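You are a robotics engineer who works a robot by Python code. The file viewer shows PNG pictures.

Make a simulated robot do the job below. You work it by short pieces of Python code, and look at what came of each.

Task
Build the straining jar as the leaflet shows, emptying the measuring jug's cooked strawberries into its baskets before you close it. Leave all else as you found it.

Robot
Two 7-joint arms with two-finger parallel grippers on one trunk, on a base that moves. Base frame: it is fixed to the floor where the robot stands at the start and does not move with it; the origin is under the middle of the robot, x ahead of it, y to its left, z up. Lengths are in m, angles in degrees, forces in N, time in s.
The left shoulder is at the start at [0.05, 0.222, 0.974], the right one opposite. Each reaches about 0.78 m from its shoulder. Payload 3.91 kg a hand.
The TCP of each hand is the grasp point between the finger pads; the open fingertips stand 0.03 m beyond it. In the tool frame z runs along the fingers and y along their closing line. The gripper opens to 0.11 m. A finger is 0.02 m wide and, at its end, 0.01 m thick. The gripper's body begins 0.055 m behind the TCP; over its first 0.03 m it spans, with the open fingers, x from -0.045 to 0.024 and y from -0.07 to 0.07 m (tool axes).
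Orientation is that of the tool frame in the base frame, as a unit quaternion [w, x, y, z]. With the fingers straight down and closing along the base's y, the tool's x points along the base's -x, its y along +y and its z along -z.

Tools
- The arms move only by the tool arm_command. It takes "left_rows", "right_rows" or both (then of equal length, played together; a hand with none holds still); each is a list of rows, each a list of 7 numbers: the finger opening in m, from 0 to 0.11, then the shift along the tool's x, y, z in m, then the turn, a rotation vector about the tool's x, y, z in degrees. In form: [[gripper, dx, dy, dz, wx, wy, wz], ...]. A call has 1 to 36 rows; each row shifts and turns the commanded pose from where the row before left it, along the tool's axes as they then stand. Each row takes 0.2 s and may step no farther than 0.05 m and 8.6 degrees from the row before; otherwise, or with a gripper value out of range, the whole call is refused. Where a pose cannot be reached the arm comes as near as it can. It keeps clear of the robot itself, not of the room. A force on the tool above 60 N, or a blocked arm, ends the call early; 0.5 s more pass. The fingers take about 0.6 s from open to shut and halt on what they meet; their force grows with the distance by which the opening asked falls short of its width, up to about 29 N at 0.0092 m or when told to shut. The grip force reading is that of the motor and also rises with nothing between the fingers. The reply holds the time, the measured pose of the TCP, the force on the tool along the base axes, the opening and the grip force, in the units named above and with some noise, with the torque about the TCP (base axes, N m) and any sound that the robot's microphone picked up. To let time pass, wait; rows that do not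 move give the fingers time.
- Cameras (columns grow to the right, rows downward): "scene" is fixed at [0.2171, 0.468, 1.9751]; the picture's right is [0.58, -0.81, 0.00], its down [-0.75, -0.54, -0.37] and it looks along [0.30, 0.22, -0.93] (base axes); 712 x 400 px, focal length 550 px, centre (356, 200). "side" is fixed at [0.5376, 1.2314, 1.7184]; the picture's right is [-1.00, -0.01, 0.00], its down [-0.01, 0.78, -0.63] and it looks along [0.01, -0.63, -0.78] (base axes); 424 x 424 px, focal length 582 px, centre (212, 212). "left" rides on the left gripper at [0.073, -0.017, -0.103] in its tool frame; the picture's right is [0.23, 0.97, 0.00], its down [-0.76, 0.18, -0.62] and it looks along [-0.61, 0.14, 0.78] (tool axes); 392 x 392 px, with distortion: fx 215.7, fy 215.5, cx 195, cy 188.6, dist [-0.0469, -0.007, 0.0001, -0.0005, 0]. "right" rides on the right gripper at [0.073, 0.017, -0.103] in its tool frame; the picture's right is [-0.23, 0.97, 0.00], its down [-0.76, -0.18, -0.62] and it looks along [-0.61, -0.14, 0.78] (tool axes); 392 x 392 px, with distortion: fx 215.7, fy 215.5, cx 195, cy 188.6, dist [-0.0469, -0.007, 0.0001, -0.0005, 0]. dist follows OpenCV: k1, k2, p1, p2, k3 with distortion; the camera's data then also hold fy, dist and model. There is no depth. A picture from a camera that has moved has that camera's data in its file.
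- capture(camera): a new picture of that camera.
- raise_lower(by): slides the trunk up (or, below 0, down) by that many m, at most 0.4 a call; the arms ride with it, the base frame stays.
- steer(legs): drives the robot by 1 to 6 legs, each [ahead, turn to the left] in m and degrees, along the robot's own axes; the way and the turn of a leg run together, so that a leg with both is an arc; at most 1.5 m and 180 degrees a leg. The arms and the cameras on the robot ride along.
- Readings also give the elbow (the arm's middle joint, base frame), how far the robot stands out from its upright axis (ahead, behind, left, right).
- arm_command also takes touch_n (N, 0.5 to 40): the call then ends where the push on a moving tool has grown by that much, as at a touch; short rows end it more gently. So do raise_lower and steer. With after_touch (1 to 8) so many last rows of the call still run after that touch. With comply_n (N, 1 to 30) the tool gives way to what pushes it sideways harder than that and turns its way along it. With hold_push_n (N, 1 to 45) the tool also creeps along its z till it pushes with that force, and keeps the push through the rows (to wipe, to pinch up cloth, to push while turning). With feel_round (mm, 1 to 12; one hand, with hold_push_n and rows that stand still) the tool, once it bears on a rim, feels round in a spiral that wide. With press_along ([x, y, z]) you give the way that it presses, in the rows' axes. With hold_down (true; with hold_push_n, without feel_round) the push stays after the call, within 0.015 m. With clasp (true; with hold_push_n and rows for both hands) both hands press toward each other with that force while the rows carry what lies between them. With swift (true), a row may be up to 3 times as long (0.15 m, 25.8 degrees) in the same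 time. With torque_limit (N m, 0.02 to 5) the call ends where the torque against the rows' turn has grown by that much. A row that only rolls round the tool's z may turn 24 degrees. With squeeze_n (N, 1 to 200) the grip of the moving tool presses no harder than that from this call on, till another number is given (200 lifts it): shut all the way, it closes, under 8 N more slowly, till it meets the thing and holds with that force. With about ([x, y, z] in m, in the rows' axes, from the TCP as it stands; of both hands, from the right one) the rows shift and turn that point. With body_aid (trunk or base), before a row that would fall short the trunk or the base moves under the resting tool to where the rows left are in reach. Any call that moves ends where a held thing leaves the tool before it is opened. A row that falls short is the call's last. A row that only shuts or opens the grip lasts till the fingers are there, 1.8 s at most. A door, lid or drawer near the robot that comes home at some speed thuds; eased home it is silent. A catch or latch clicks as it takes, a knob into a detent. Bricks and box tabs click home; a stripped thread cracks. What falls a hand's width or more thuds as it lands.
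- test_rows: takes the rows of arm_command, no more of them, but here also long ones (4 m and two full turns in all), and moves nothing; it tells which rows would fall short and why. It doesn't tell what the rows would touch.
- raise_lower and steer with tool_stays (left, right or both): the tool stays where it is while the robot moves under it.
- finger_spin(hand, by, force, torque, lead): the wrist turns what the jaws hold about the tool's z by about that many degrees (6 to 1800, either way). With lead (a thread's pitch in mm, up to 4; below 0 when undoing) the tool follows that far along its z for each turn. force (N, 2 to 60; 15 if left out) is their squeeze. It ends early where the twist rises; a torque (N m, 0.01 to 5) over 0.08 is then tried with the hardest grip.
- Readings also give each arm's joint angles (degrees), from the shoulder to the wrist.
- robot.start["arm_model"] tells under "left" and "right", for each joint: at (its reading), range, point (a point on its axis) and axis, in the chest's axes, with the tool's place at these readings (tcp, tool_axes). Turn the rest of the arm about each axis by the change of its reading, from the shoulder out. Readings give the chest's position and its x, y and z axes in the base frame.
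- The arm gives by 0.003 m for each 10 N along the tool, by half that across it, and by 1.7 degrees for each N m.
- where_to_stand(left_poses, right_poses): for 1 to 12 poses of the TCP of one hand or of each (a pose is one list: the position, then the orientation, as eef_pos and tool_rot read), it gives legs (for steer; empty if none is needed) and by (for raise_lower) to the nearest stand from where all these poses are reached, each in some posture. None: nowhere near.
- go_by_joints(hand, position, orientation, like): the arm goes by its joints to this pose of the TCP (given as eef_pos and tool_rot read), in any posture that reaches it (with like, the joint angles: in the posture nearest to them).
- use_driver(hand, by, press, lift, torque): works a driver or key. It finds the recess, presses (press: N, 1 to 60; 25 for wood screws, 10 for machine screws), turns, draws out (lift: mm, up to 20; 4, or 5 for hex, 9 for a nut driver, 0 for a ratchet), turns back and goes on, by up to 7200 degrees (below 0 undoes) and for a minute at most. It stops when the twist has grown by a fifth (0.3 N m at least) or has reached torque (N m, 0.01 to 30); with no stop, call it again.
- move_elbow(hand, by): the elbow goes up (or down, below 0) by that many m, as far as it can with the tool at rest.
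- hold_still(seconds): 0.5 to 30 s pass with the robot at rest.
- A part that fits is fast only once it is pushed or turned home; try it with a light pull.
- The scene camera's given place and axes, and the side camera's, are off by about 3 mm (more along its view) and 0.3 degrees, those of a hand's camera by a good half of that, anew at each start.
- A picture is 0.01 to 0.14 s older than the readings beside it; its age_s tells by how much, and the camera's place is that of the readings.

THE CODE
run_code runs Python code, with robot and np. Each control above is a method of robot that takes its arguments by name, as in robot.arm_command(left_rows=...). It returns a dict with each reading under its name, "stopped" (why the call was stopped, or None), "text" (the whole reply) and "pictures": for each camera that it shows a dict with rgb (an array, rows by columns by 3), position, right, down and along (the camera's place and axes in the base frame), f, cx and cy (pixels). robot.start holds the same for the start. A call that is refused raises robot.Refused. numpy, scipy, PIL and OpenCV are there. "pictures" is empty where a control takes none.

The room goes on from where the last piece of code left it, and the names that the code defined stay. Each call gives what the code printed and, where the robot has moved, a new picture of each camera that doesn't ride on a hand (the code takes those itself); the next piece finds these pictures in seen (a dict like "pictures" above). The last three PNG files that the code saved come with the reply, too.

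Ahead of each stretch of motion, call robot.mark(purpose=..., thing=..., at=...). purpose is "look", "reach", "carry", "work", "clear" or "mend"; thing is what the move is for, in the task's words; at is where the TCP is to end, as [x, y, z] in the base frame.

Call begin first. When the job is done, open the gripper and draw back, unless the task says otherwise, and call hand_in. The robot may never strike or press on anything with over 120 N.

Request:
begin()

```text
The code runs in /workdir/runs/start0.
time_s: 0.0
left_eef_pos: [0.3416, 0.4499, 1.1605]
left_tool_rot: [-0.001, -0.001, 1.0, 0.0]
left_ft_force: [0.2, 0.4, 0.0]
left_torque: [0.02, 0.0, -0.01]
left_gripper_width: 0.1099
left_grasp_force: 0.1
left_joint angles: [-5.8, 144.0, 11.8, 59.6, 139.1, -115.2, -9.7]
left_elbow: [0.0951, 0.3919, 1.2146]
right_eef_pos: [0.336, 0.067, 1.157]
right_tool_rot: [0.0, 0.001, 1.0, -0.001]
right_ft_force: [0.1, -0.5, -0.6]
right_torque: [-0.03, 0.02, 0.04]
right_gripper_width: 0.1099
right_grasp_force: 0.1
right_joint angles: [144.4, -8.1, -93.6, 48.0, 140.6, -115.2, 66.3]
right_elbow: [0.2201, -0.1588, 1.2104]
trunk travel left (down, up): [-0.216, 0.266]
robot x, y, heading: [-0.0015, -0.0031, -0.0]
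stands out: [0.387, 0.293, 0.52, 0.293]
chest position: [0.0004, -0.0004, 0.9748]
chest axes: [[1.0, 0.0, 0.0], [0.0, 1.0, 0.0], [0.0, 0.0, 1.0]]
at 0 s; pictures: scene, side
```

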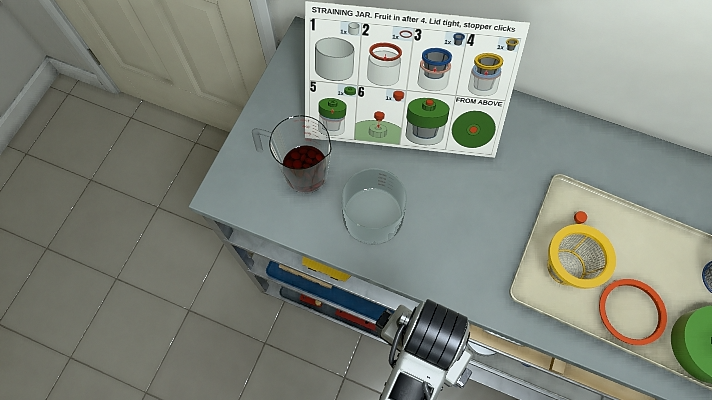

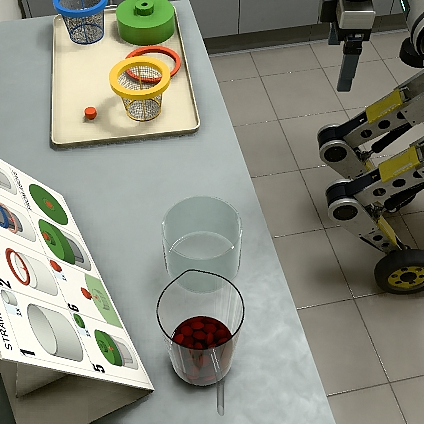

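```python
import cv2, json
from PIL import Image
print(robot.start.keys())
print(robot.start['text'])
print(json.dumps(robot.start['arm_model'], default=lambda o: o.tolist()))
P=robot.start['pictures']
for k,v in P.items():
    print(k,{a:(b if a!='rgb' else b.shape) for a,b in v.items()})
def save(name,img,box=None,s=3):
    if box is not None:
        img=img[box[1]:box[3],box[0]:box[2]]
    im=cv2.resize(np.ascontiguousarray(img),None,fx=s,fy=s,interpolation=cv2.INTER_CUBIC)
    Image.fromarray(im).save(name)
save('a.png',P['scene']['rgb'],(295,0,540,165),5)
save('b.png',P['scene']['rgb'],(490,160,712,400),4)
save('c.png',P['side']['rgb'],(30,0,230,160),5)
```

```text
dict_keys(['stopped', 'text', 'time_s', 'left_eef_pos', 'left_tool_rot', 'left_ft_force', 'left_torque', 'left_gripper_width', 'left_grasp_force', 'left_joint angles', 'left_elbow', 'right_eef_pos', 'right_tool_rot', 'right_ft_force', 'right_torque', 'right_gripper_width', 'right_grasp_force', 'right_joint angles', 'right_elbow', 'trunk travel left (down, up)', 'robot x, y, heading', 'stands out', 'chest position', 'chest axes', 'pictures', 'arm_model'])
time_s: 0.0
left_eef_pos: [0.3416, 0.4499, 1.1605]
left_tool_rot: [-0.001, -0.001, 1.0, 0.0]
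left_ft_force: [0.2, 0.4, 0.0]
left_torque: [0.02, 0.0, -0.01]
left_gripper_width: 0.1099
left_grasp_force: 0.1
left_joint angles: [-5.8, 144.0, 11.8, 59.6, 139.1, -115.2, -9.7]
left_elbow: [0.0951, 0.3919, 1.2146]
right_eef_pos: [0.336, 0.067, 1.157]
right_tool_rot: [0.0, 0.001, 1.0, -0.001]
right_ft_force: [0.1, -0.5, -0.6]
right_torque: [-0.03, 0.02, 0.04]
right_gripper_width: 0.1099
right_grasp_force: 0.1
right_joint angles: [144.4, -8.1, -93.6, 48.0, 140.6, -115.2, 66.3]
right_elbow: [0.2201, -0.1588, 1.2104]
trunk travel left (down, up): [-0.216, 0.266]
robot x, y, heading: [-0.0015, -0.0031, -0.0]
stands out: [0.387, 0.293, 0.52, 0.293]
chest position: [0.0004, -0.0004, 0.9748]
chest axes: [[1.0, 0.0, 0.0], [0.0, 1.0, 0.0], [0.0, 0.0, 1.0]]
{"left": {"at": [-5.77, 144.02, 11.82, 59.61, 139.08, -115.17, -9.74], "range": [[-66.0, 170.0], [-23.0, 147.0], [-147.0, 147.0], [2.0, 144.0], [-164.0, 164.0], [-115.0, 115.0], [-172.0, 172.0]], "point": [[0.05, 0.1578, 0.0], [0.05, 0.2222, 0.0], [0.0573, 0.2747, 0.0719], [0.0939, 0.3938, 0.24], [0.1675, 0.4198, 0.2929], [0.3421, 0.45, 0.3763], [0.3422, 0.45, 0.3213]], "axis": [[0.0, -1.0, 0.0], [0.9949, 0.0, -0.1006], [-0.0814, -0.5875, -0.8051], [0.146, 0.7921, -0.5927], [-0.8916, -0.1542, -0.4257], [0.1704, -0.9854, 0.0], [-0.0005, -0.0001, 1.0]], "slides": [false, false, false, false, false, false, false], "tcp": [0.3422, 0.45, 0.1863], "tool_axes": [[-1.0, -0.0013, -0.0005], [-0.0013, 1.0, 0.0001], [0.0005, 0.0001, -1.0]]}, "right": {"at": [144.36, -8.14, -93.64, 47.98, 140.58, -115.16, 66.34], "range": [[-66.0, 170.0], [-23.0, 147.0], [-147.0, 147.0], [2.0, 144.0], [-164.0, 164.0], [-115.0, 115.0], [-172.0, 172.0]], "point": [[0.05, -0.1578, 0.0], [0.05, -0.2222, 0.0], [0.1015, -0.2096, 0.0718], [0.2211, -0.1604, 0.2364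], [0.2635, -0.0951, 0.2896], [0.3347, 0.0672, 0.373], [0.3347, 0.0672, 0.318]], "axis": [[0.0, -1.0, 0.0], [0.8127, 0.0, -0.5827], [0.5769, 0.1415, 0.8045], [-0.8163, 0.0628, 0.5743], [0.3633, 0.8287, 0.4258], [0.9158, -0.4017, 0.0005], [0.0007, 0.0004, -1.0]], "slides": [false, false, false, false, false, false, false], "tcp": [0.3348, 0.0673, 0.183], "tool_axes": [[-1.0, 0.0004, -0.0007], [0.0004, 1.0, 0.0004], [0.0007, 0.0004, -1.0]]}}
scene {'position': array([0.2171, 0.468 , 1.9751]), 'right': array([ 0.5828, -0.8126,  0.    ]), 'down': array([-0.7544, -0.541 , -0.3716]), 'along': array([ 0.302 ,  0.2166, -0.9284]), 'f': 549.5, 'cx': 356.0, 'cy': 200.0, 'age_s': 0.132, 'rgb': (400, 712, 3)}
right {'position': array([0.2623, 0.084 , 1.2621]), 'right': array([0.227 , 0.9738, 0.0012]), 'down': array([ 0.7614, -0.1783,  0.6234]), 'along': array([ 0.6073, -0.1406, -0.782 ]), 'f': 215.7, 'cx': 195.0, 'cy': 188.6, 'fy': 215.5, 'dist': array([-0.0469, -0.007 ,  0.0001, -0.0005,  0.    ]), 'model': 'radial', 'age_s': 0.122, 'rgb': (392, 392, 3)}
left {'position': array([0.2703, 0.4336, 1.2632]), 'right': array([-0.2291,  0.9735, -0.    ]), 'down': array([0.7613, 0.1791, 0.6232]), 'along': array([ 0.6066,  0.1427, -0.782 ]), 'f': 215.7, 'cx': 195.0, 'cy': 188.6, 'fy': 215.5, 'dist': array([-0.0469, -0.007 ,  0.0001, -0.0005,  0.    ]), 'model': 'radial', 'age_s': 0.117, 'rgb': (392, 392, 3)}
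side {'position': array([0.5376, 1.2314, 1.7184]), 'right': array([-0.9999, -0.0128,  0.    ]), 'down': array([-0.01  ,  0.7802, -0.6255]), 'along': array([ 0.008 , -0.6254, -0.7803]), 'f': 582.5, 'cx': 212.0, 'cy': 212.0, 'age_s': 0.135, 'rgb': (424, 424, 3)}
at 0 s; pictures: a.png, b.png, c.png
```

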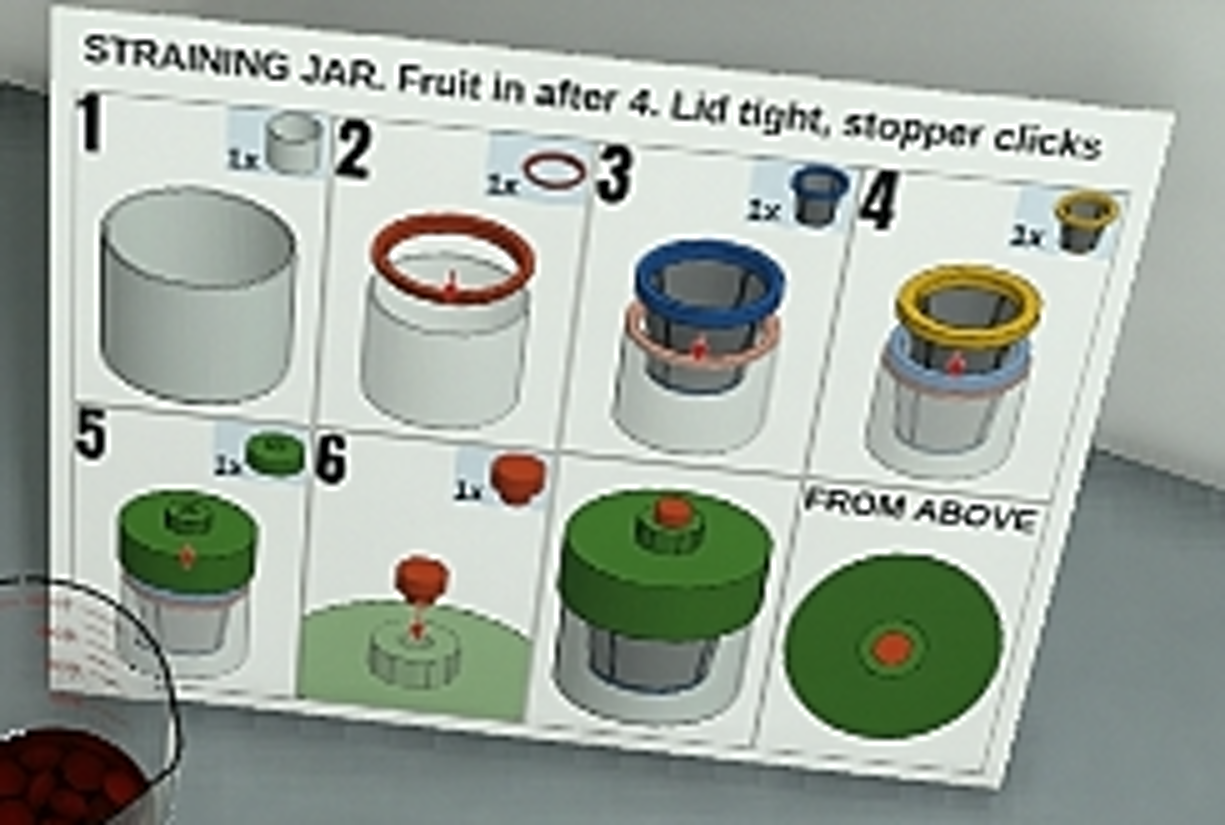

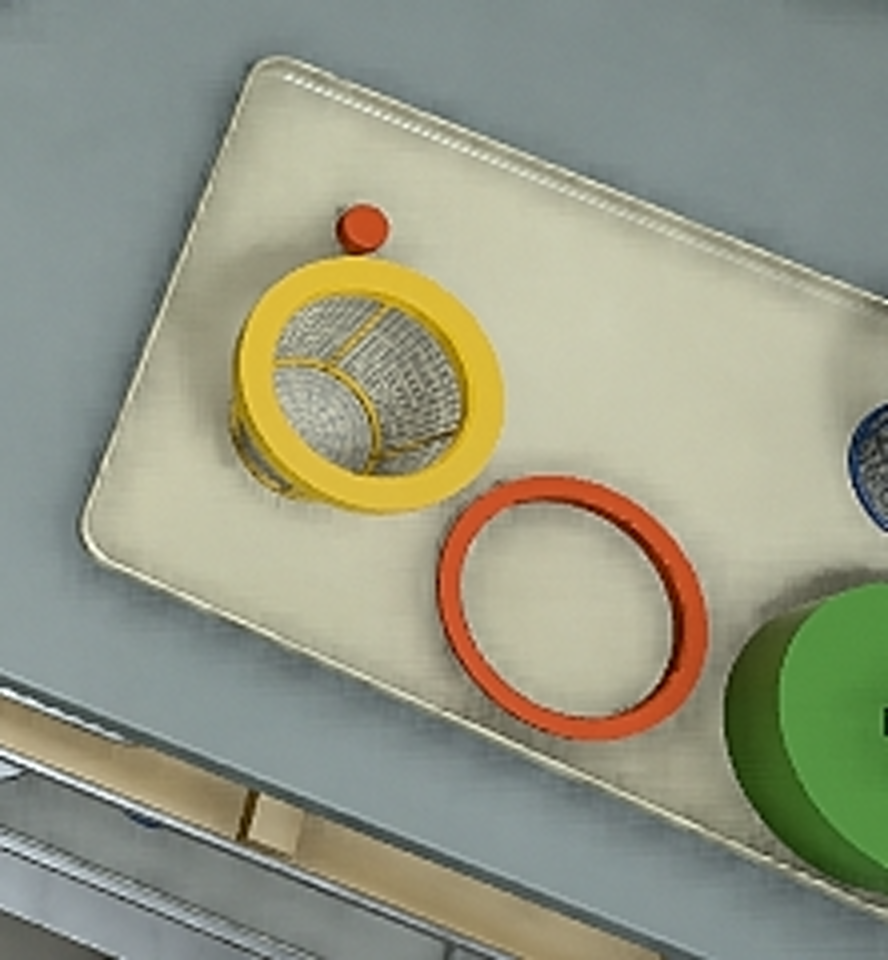

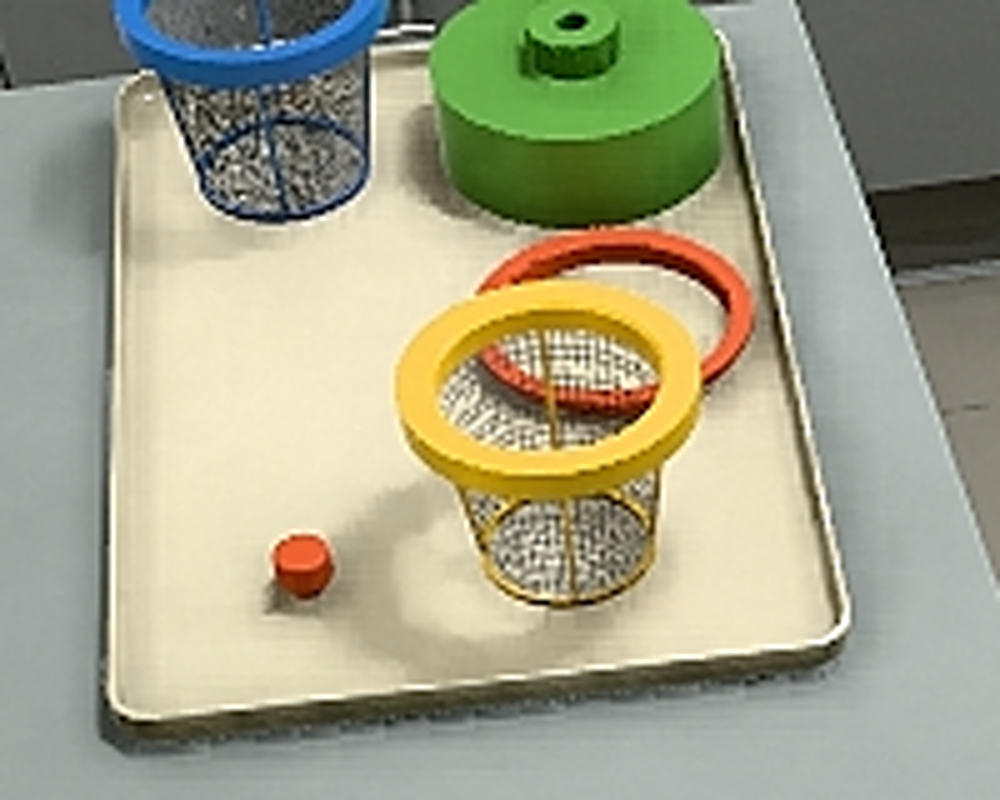

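```python
save('a.png',P['left']['rgb'],None,3)
save('b.png',P['right']['rgb'],None,3)
save('c.png',P['side']['rgb'],(130,180,280,424),5)
```

```text
at 0 s; pictures: a.png, b.png, c.png
```

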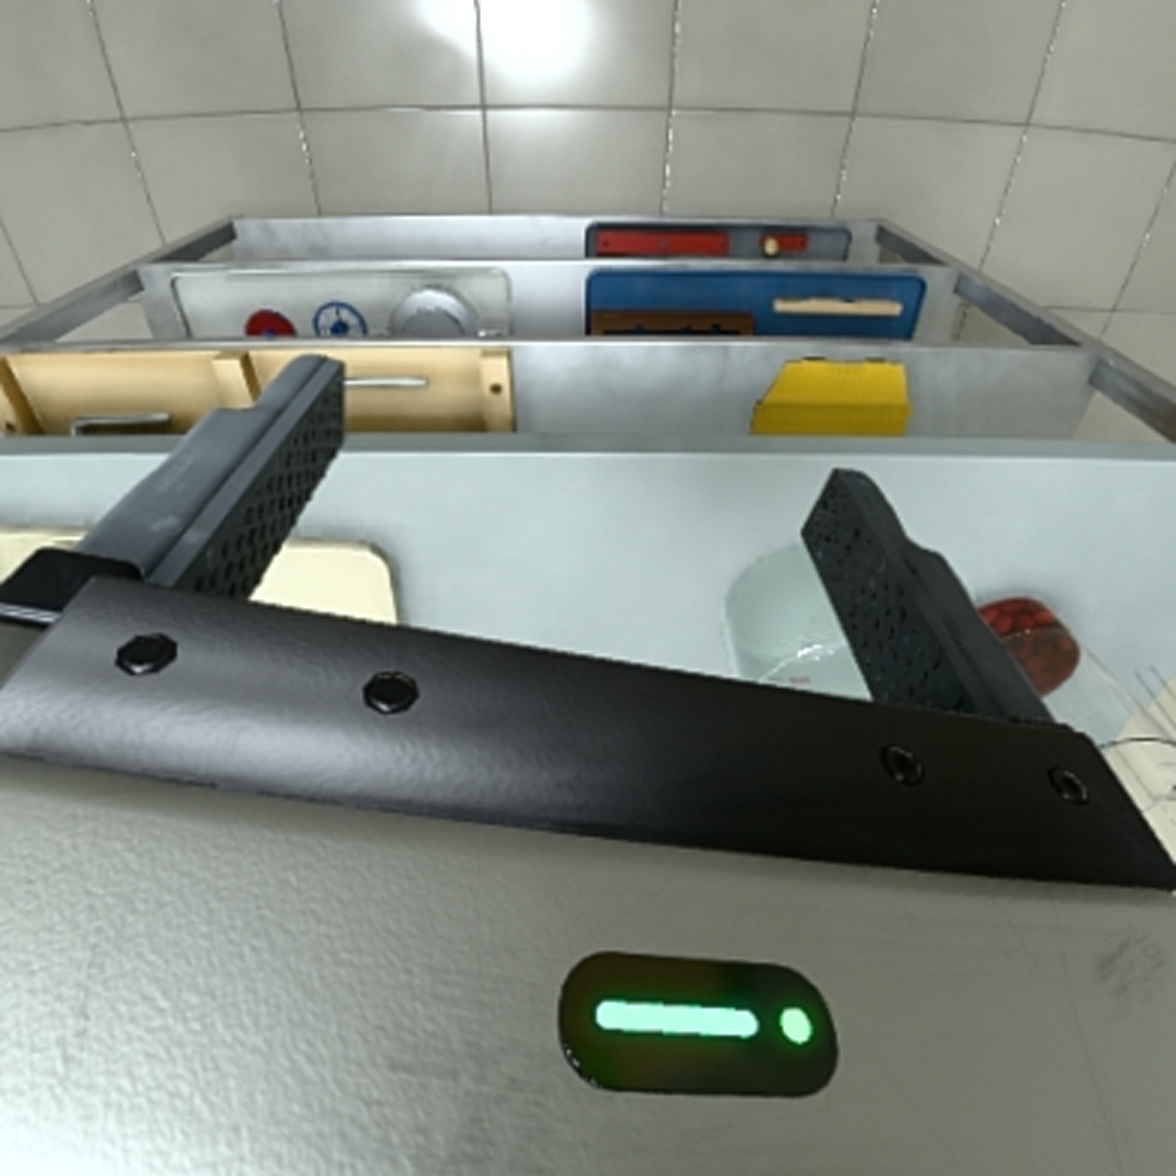

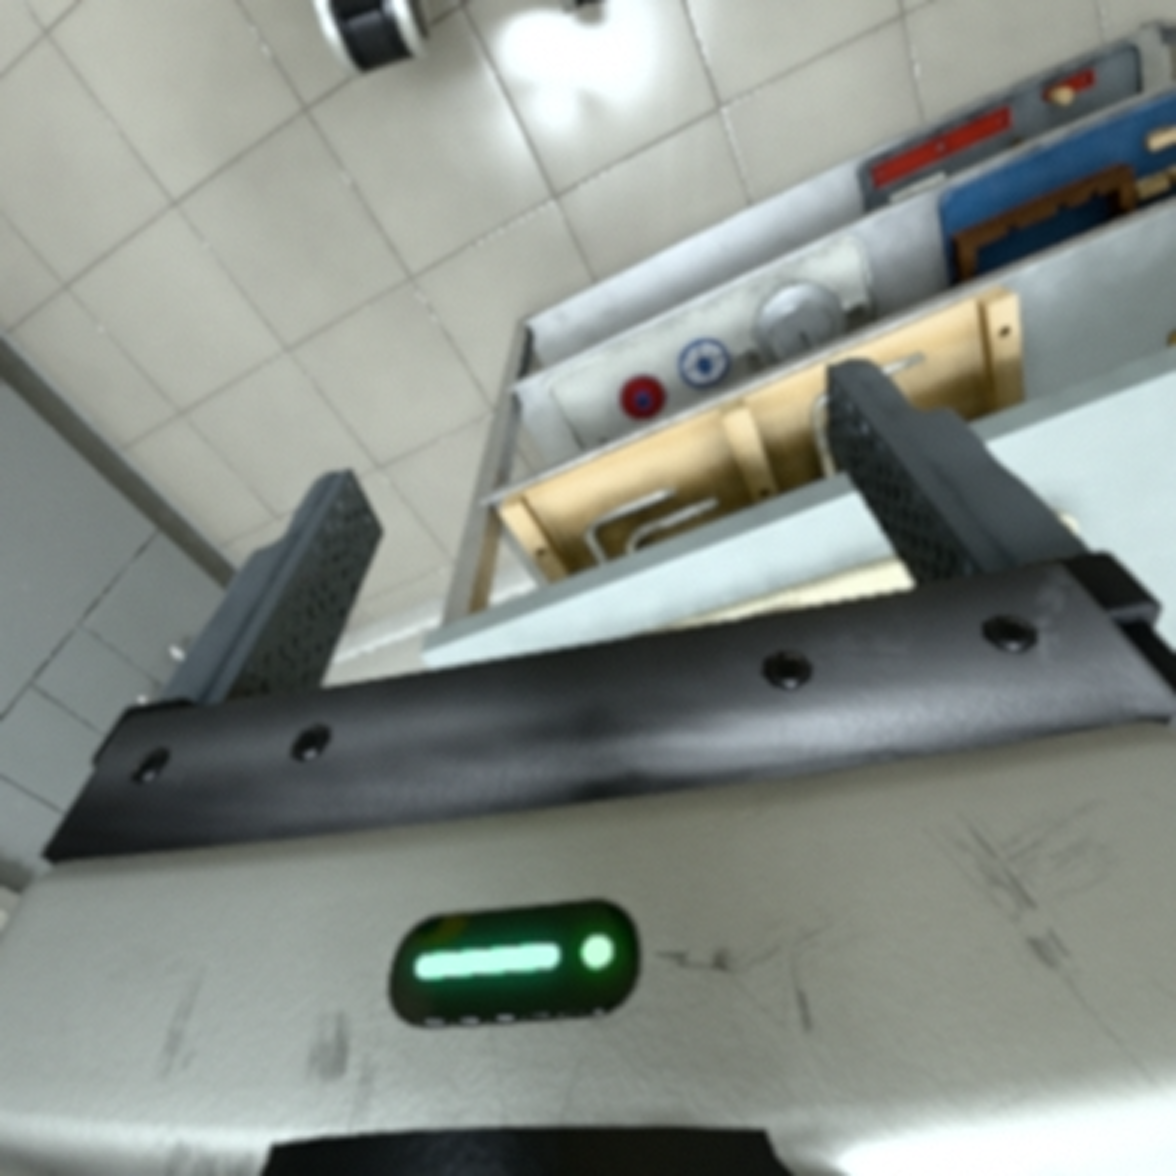

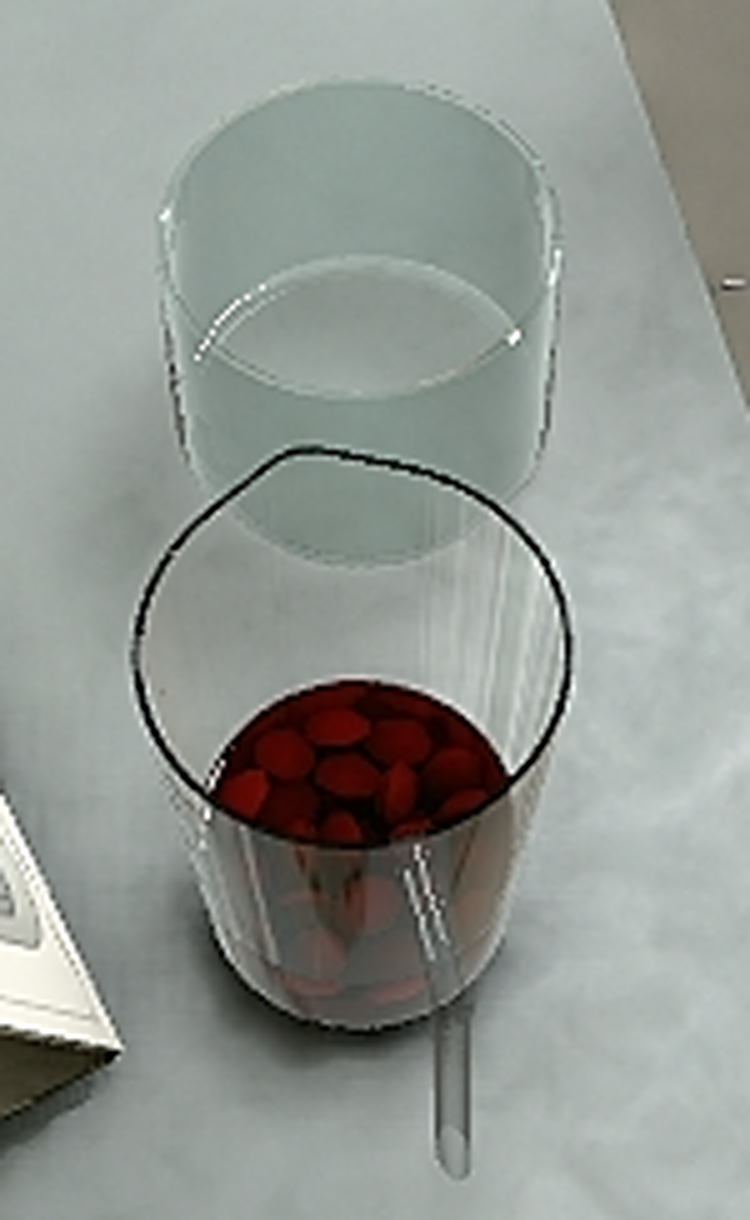

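```python
from scipy.spatial.transform import Rotation as Rot, Slerp
from scipy.optimize import least_squares
def proj(c,X):
    X=np.atleast_2d(np.array(X,float))-c['position']
    x=X@c['right']/(X@c['along']); y=X@c['down']/(X@c['along'])
    if 'dist' in c:
        k1,k2,p1,p2,k3=c['dist']; r2=x*x+y*y
        rad=1+k1*r2+k2*r2**2+k3*r2**3
        x,y=x*rad+2*p1*x*y+p2*(r2+2*x*x), y*rad+p1*(r2+2*y*y)+2*p2*x*y
    return np.stack([c['cx']+c['f']*x, c['cy']+c.get('fy',c['f'])*y],-1)
def ray(c,uv):
    u,v=uv
    if 'dist' in c:
        K=np.array([[c['f'],0,c['cx']],[0,c['fy'],c['cy']],[0,0,1]])
        x,y=cv2.undistortPoints(np.array([[[u,v]]],float),K,np.array(c['dist']))[0,0]
    else:
        x,y=(u-c['cx'])/c['f'],(v-c['cy'])/c['f']
    d=c['along']+x*c['right']+y*c['down']
    return d/np.linalg.norm(d)
def onz(c,uv,z):
    d=ray(c,uv); return c['position']+d*(z-c['position'][2])/d[2]
def tri(obs):
    A=np.zeros((3,3));b=np.zeros(3)
    for c,uv in obs:
        d=ray(c,uv);M=np.eye(3)-np.outer(d,d);A+=M;b+=M@c['position']
    X=np.linalg.solve(A,b)
    return X,[np.round(proj(c,X)[0]-uv,2) for c,uv in obs]
def avg(cam,n=6):
    ims=[];cs=[]
    for i in range(n):
        r=robot.capture(camera=cam); c=r['pictures'][cam]; ims.append(c['rgb'].astype(float)); cs.append(c)
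    c=dict(c); c['rgb']=np.clip(np.mean(ims,0)+.5,0,255).astype(np.uint8)
    for k in ['position','right','down','along']:
        c[k]=np.mean([q[k] for q in cs],0)
    return c
S=avg('scene',8); D=avg('side',8)
print(robot.capture(camera='side')['text'])
save('a.png',S['rgb'],(240,100,420,260),6)
save('b.png',D['rgb'],(130,180,280,424),5)
save('c.png',S['rgb'],None,2)
# stopper top
print(tri([(S,(490+365/4,160+227/4)),(D,(30+303/5,552/5))]))
print('tray corner',tri([(S,(490+262/4,160+60/4)),(D,(30+113/5,712/5))]))
print('tray corner',tri([(S,(490+85/4,160+548/4)),(D,(30+842/5,636/5))]))
print('yellow',tri([(S,(490+371/4,160+384/4)),(D,(30+549/5,378/5))]))
print('leaflet',tri([(S,(295+52/5,690/5)),(D,(130+120/5,180+1050/5))]))
```

```text
taken
(array([0.80148479, 0.31789983, 0.91145412]), [array([-0.61,  0.54]), array([-0.69, -0.37])])
tray corner (array([0.8637523 , 0.40438474, 0.9016181 ]), [array([ 0.39, -0.43]), array([0.56, 0.33])])
tray corner (array([0.57764867, 0.35068931, 0.89725491]), [array([-0.43,  0.31]), array([-0.46, -0.19])])
yellow (array([0.6956516 , 0.28916149, 0.97878202]), [array([-0.6 ,  0.49]), array([-0.62, -0.33])])
leaflet (array([0.62695993, 0.90098137, 0.88602377]), [array([ 0.07, -0.05]), array([0.13, 0.09])])
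at 0 s; pictures: a.png, b.png, c.png
```

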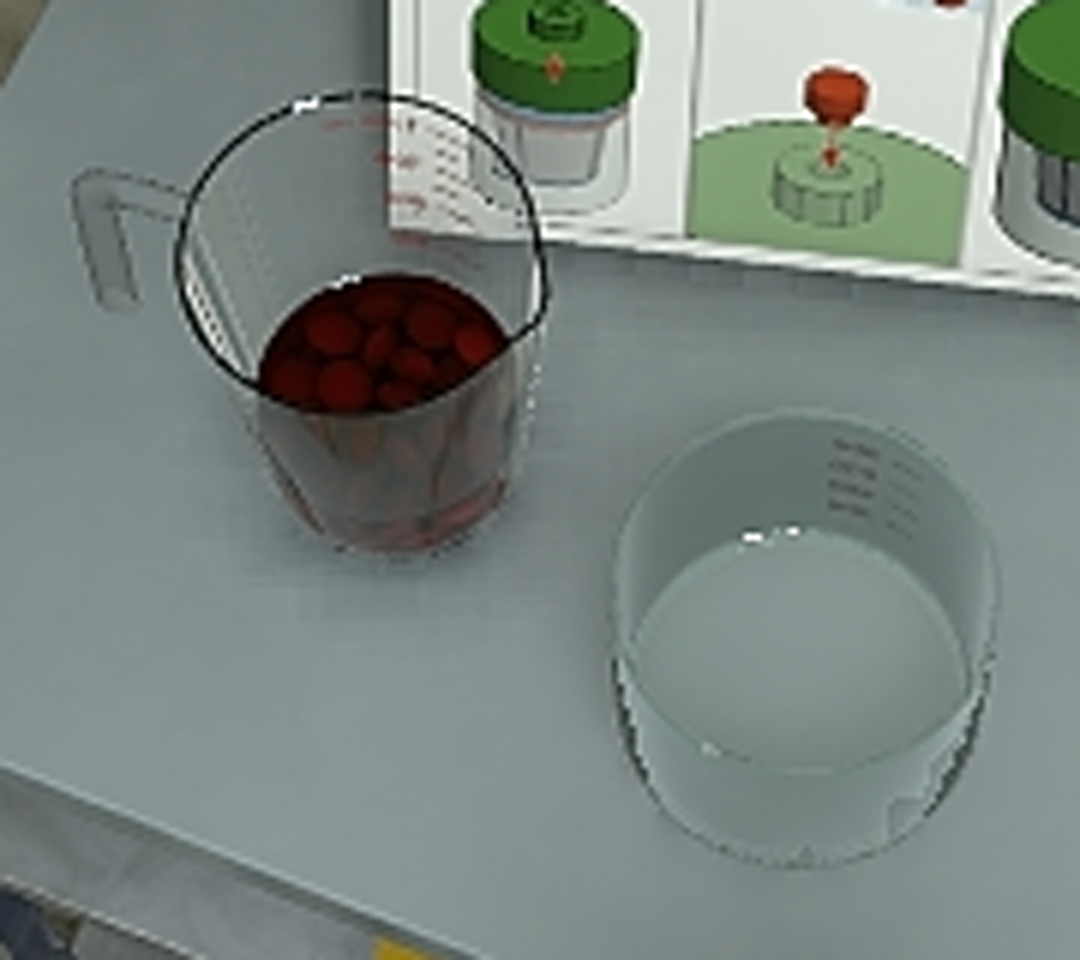

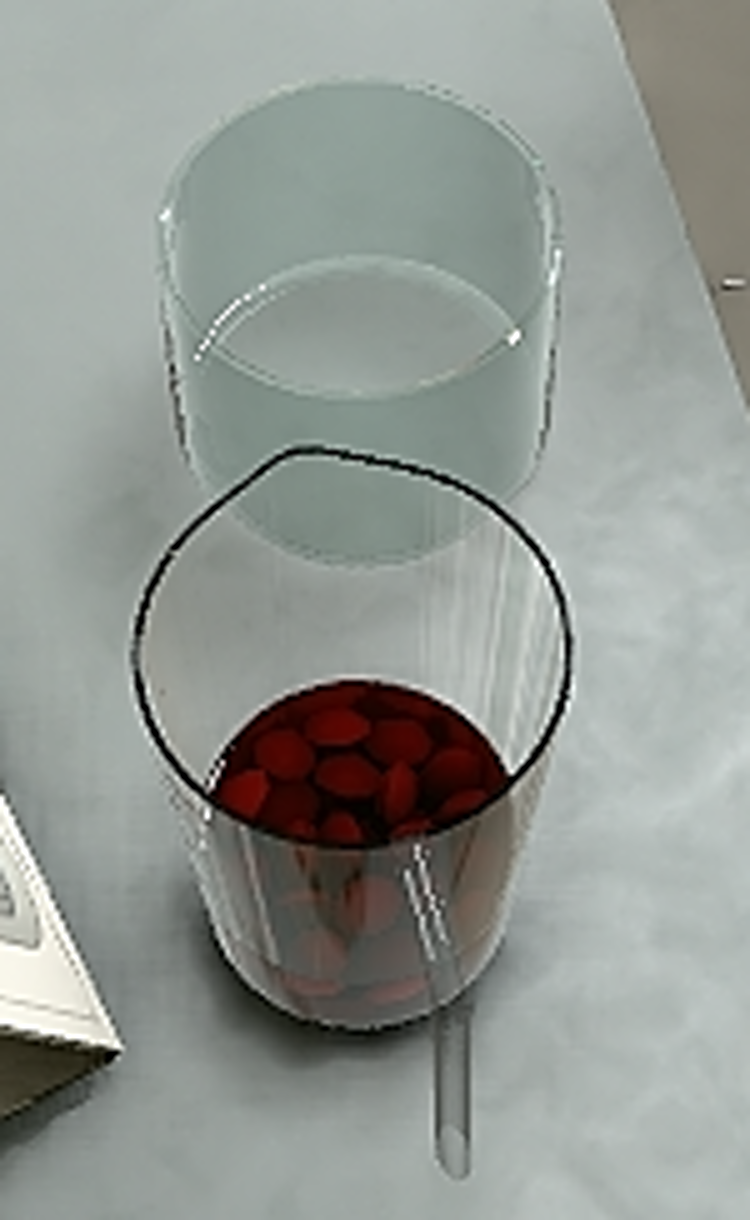

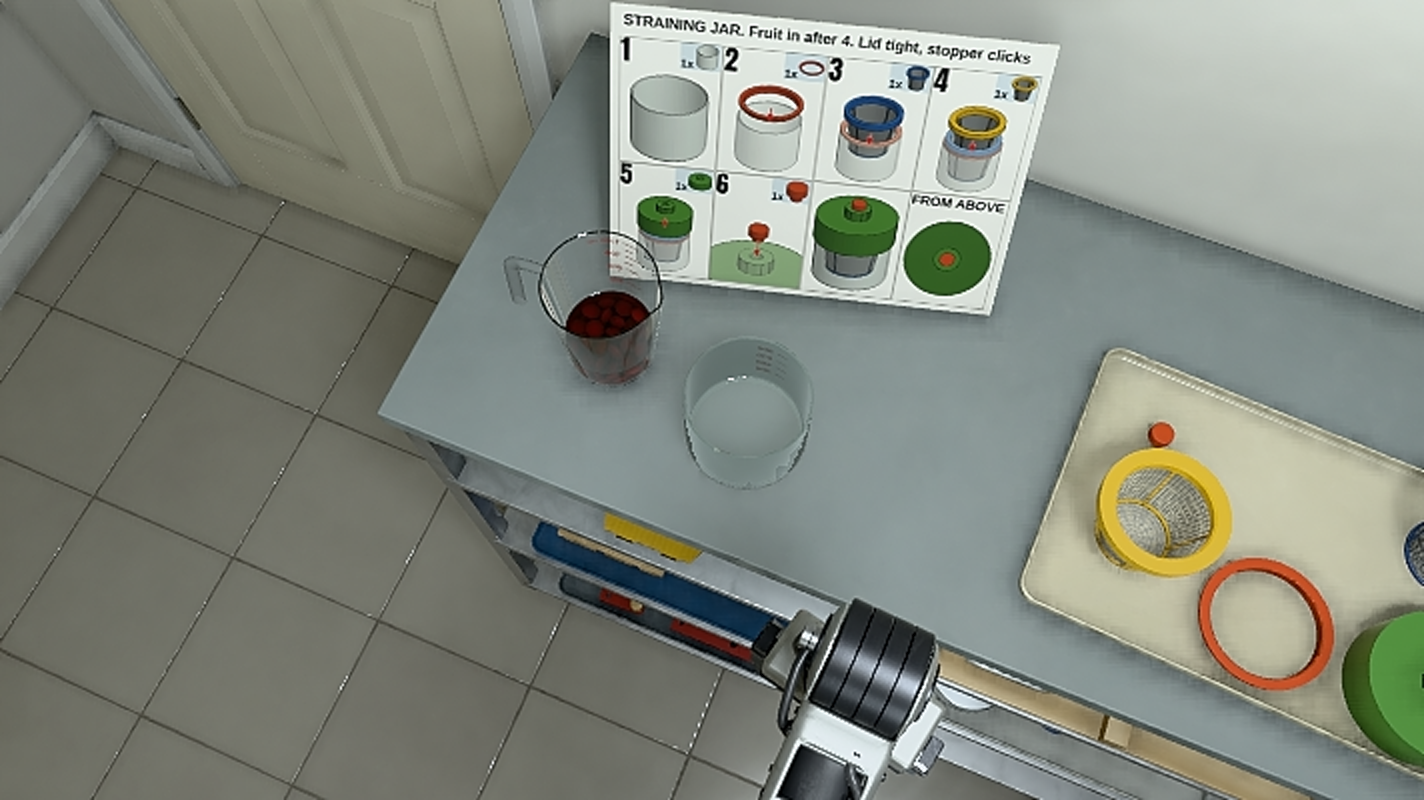

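```python
def circ(x,y,z,r,n=120):
    t=np.linspace(0,2*np.pi,n,endpoint=False)
    return np.stack([x+r*np.cos(t),y+r*np.sin(t),np.full(n,z)],1)
def fitc(obs,z0,fixz=False):
    # obs: list of (cam, pts)
    pts=np.array([onz(c,p,z0) for c,ps in obs for p in ps]); m=pts.mean(0)
    r0=np.linalg.norm(pts[:,:2]-m[:2],axis=1).mean()
    rays=[(c['position'],ray(c,p)) for c,ps in obs for p in ps]
    O=np.array([a for a,b in rays]);Dd=np.array([b for a,b in rays])
    def f(q):
        z=z0 if fixz else q[3]
        X=O+Dd*((z-O[:,2])/Dd[:,2])[:,None]
        return np.hypot(X[:,0]-q[0],X[:,1]-q[1])-q[2]
    s=least_squares(f,[m[0],m[1],r0]+([] if fixz else [z0]),loss='soft_l1',f_scale=0.001)
    q=s.x
    return dict(x=round(q[0],4),y=round(q[1],4),z=round(z0 if fixz else q[3],4),r=round(q[2],4),rms=round(np.sqrt(np.mean(s.fun**2)),4))
def un(pts,o,s): return [(o[0]+u/s,o[1]+v/s) for u,v in pts]
jarS=un([(800,408),(700,437),(640,500),(612,590),(630,680),(700,750),(805,773),(900,752),(975,680),(1001,590),(975,500),(900,432)],(240,100),6)
jarD=un([(358,77),(260,98),(190,155),(158,240),(185,320),(260,380),(360,400),(460,379),(535,318),(560,240),(528,155),(450,97)],(130,180),5)
print('jar rim',fitc([(S,jarS),(D,jarD)],0.98))
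jbS=un([(650,795),(720,849),(800,866),(880,850),(945,800)],(240,100),6)
jbD=un([(195,475),(270,545),(360,569),(450,548),(530,485)],(130,180),5)
print('jar bottom',fitc([(S,jbS),(D,jbD)],0.88))
jugS=un([(365,93),(270,117),(205,180),(180,260),(205,340),(265,395),(340,413),(450,115),(510,170)],(240,100),6)
jugD=un([(134,660),(160,760),(240,824),(350,847),(460,820),(540,745),(570,650),(545,560),(160,572)],(130,180),5)
print('jug rim',fitc([(S,jugS),(D,jugD)],1.02))
print('jug bottom',fitc([(S,un([(330,537),(400,556),(460,543),(505,505)],(240,100),6)),(D,un([(222,955),(280,1012),(355,1030),(430,1012),(495,955)],(130,180),5))],0.885))
print('spout',tri([(S,(240+545/6,100+312/6)),(D,(130+298/5,180+450/5))]))
print('handle corner',tri([(S,(240+90/6,100+188/6)),(D,(130+455/5,180+1160/5))]))
yS=un([(371,256),(280,290),(238,365),(270,455),(380,511),(470,478),(503,400),(470,305)],(490,160),4)
yD=un([(550,280),(440,308),(395,378),(440,450),(550,477),(660,445),(702,375),(660,310)],(30,0),5)
print('yellow outer',fitc([(S,yS),(D,yD)],0.98))
rS=un([(555,476),(470,505),(440,590),(490,695),(595,739),(680,705),(708,625),(660,522)],(490,160),4)
rD=un([(612,228),(520,252),(480,290),(700,250),(752,310),(725,365)],(30,0),5)
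print('ring outer',fitc([(S,rS),(D,rD)],0.9))
for uv in [(190,206),(297,17),(515,90),(712,156),(420,305),(640,399)]:
    print(uv,onz(S,uv,0.885))
for uv in [(188,0),(337,424),(0,19)]:
    print(uv,onz(D,uv,0.885))
print('leaflet', onz(S,(495,157),0.885), tri([(S,(530,22)),(D,(0,150))]))
```

```text
jar rim {'x': np.float64(0.5619), 'y': np.float64(0.6732), 'z': np.float64(0.9854), 'r': np.float64(0.0637), 'rms': np.float64(0.0011)}
jar bottom {'x': np.float64(0.5616), 'y': np.float64(0.6724), 'z': np.float64(0.8828), 'r': np.float64(0.0621), 'rms': np.float64(0.0012)}
jug rim {'x': np.float64(0.5586), 'y': np.float64(0.8474), 'z': np.float64(1.0316), 'r': np.float64(0.0577), 'rms': np.float64(0.0008)}
jug bottom {'x': np.float64(0.559), 'y': np.float64(0.847), 'z': np.float64(0.888), 'r': np.float64(0.0476), 'rms': np.float64(0.001)}
spout (array([0.57543551, 0.78514585, 1.03189924]), [array([-0.35,  0.28]), array([-0.55, -0.21])])
handle corner (array([0.53683462, 0.96138715, 0.97642759]), [array([-3.29,  2.07]), array([-5.71, -2.58])])
yellow outer {'x': np.float64(0.6966), 'y': np.float64(0.2903), 'z': np.float64(0.9805), 'r': np.float64(0.0618), 'rms': np.float64(0.0022)}
ring outer {'x': np.float64(0.6912), 'y': np.float64(0.1439), 'z': np.float64(0.8995), 'r': np.float64(0.0644), 'rms': np.float64(0.0021)}
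(190, 206) [0.35470203 1.00129471 0.885     ]
(297, 17) [0.88182844 1.12372737 0.885     ]
(515, 90) [1.0106057  0.58258575 0.885     ]
(712, 156) [1.11473257 0.14468248 0.885     ]
(420, 305) [0.4633096  0.48826726 0.885     ]
(640, 399) [0.55552799 0.05850961 0.885     ]
(188, 0) [ 0.61727865 -0.13911417  0.885     ]
(337, 424) [0.36379247 0.94681101 0.885     ]
(0, 19) [ 1.08329642 -0.04730103  0.885     ]
leaflet [0.83341987 0.53270603 0.885     ] (array([0.8983704 , 0.61458601, 1.14160399]), [array([-22.99,  23.94]), array([-33.05, -24.16])])
at 0 s; pictures: none, as the robot has not moved
```

```python
def save(name,img,box=None,s=3):
    if box is not None:
        img=img[box[1]:box[3],box[0]:box[2]]
    im=cv2.resize(np.ascontiguousarray(img),None,fx=s,fy=s,interpolation=cv2.INTER_LANCZOS4)
    Image.fromarray(im).save(name)
save('a.png',np.rot90(D['rgb'][155:400,0:160],-1),None,6)
save('b.png',D['rgb'],(45,0,195,60),9)
save('c.png',S['rgb'],(305,20,530,160),7)
```

```text
at 0 s; pictures: a.png, b.png, c.png
```

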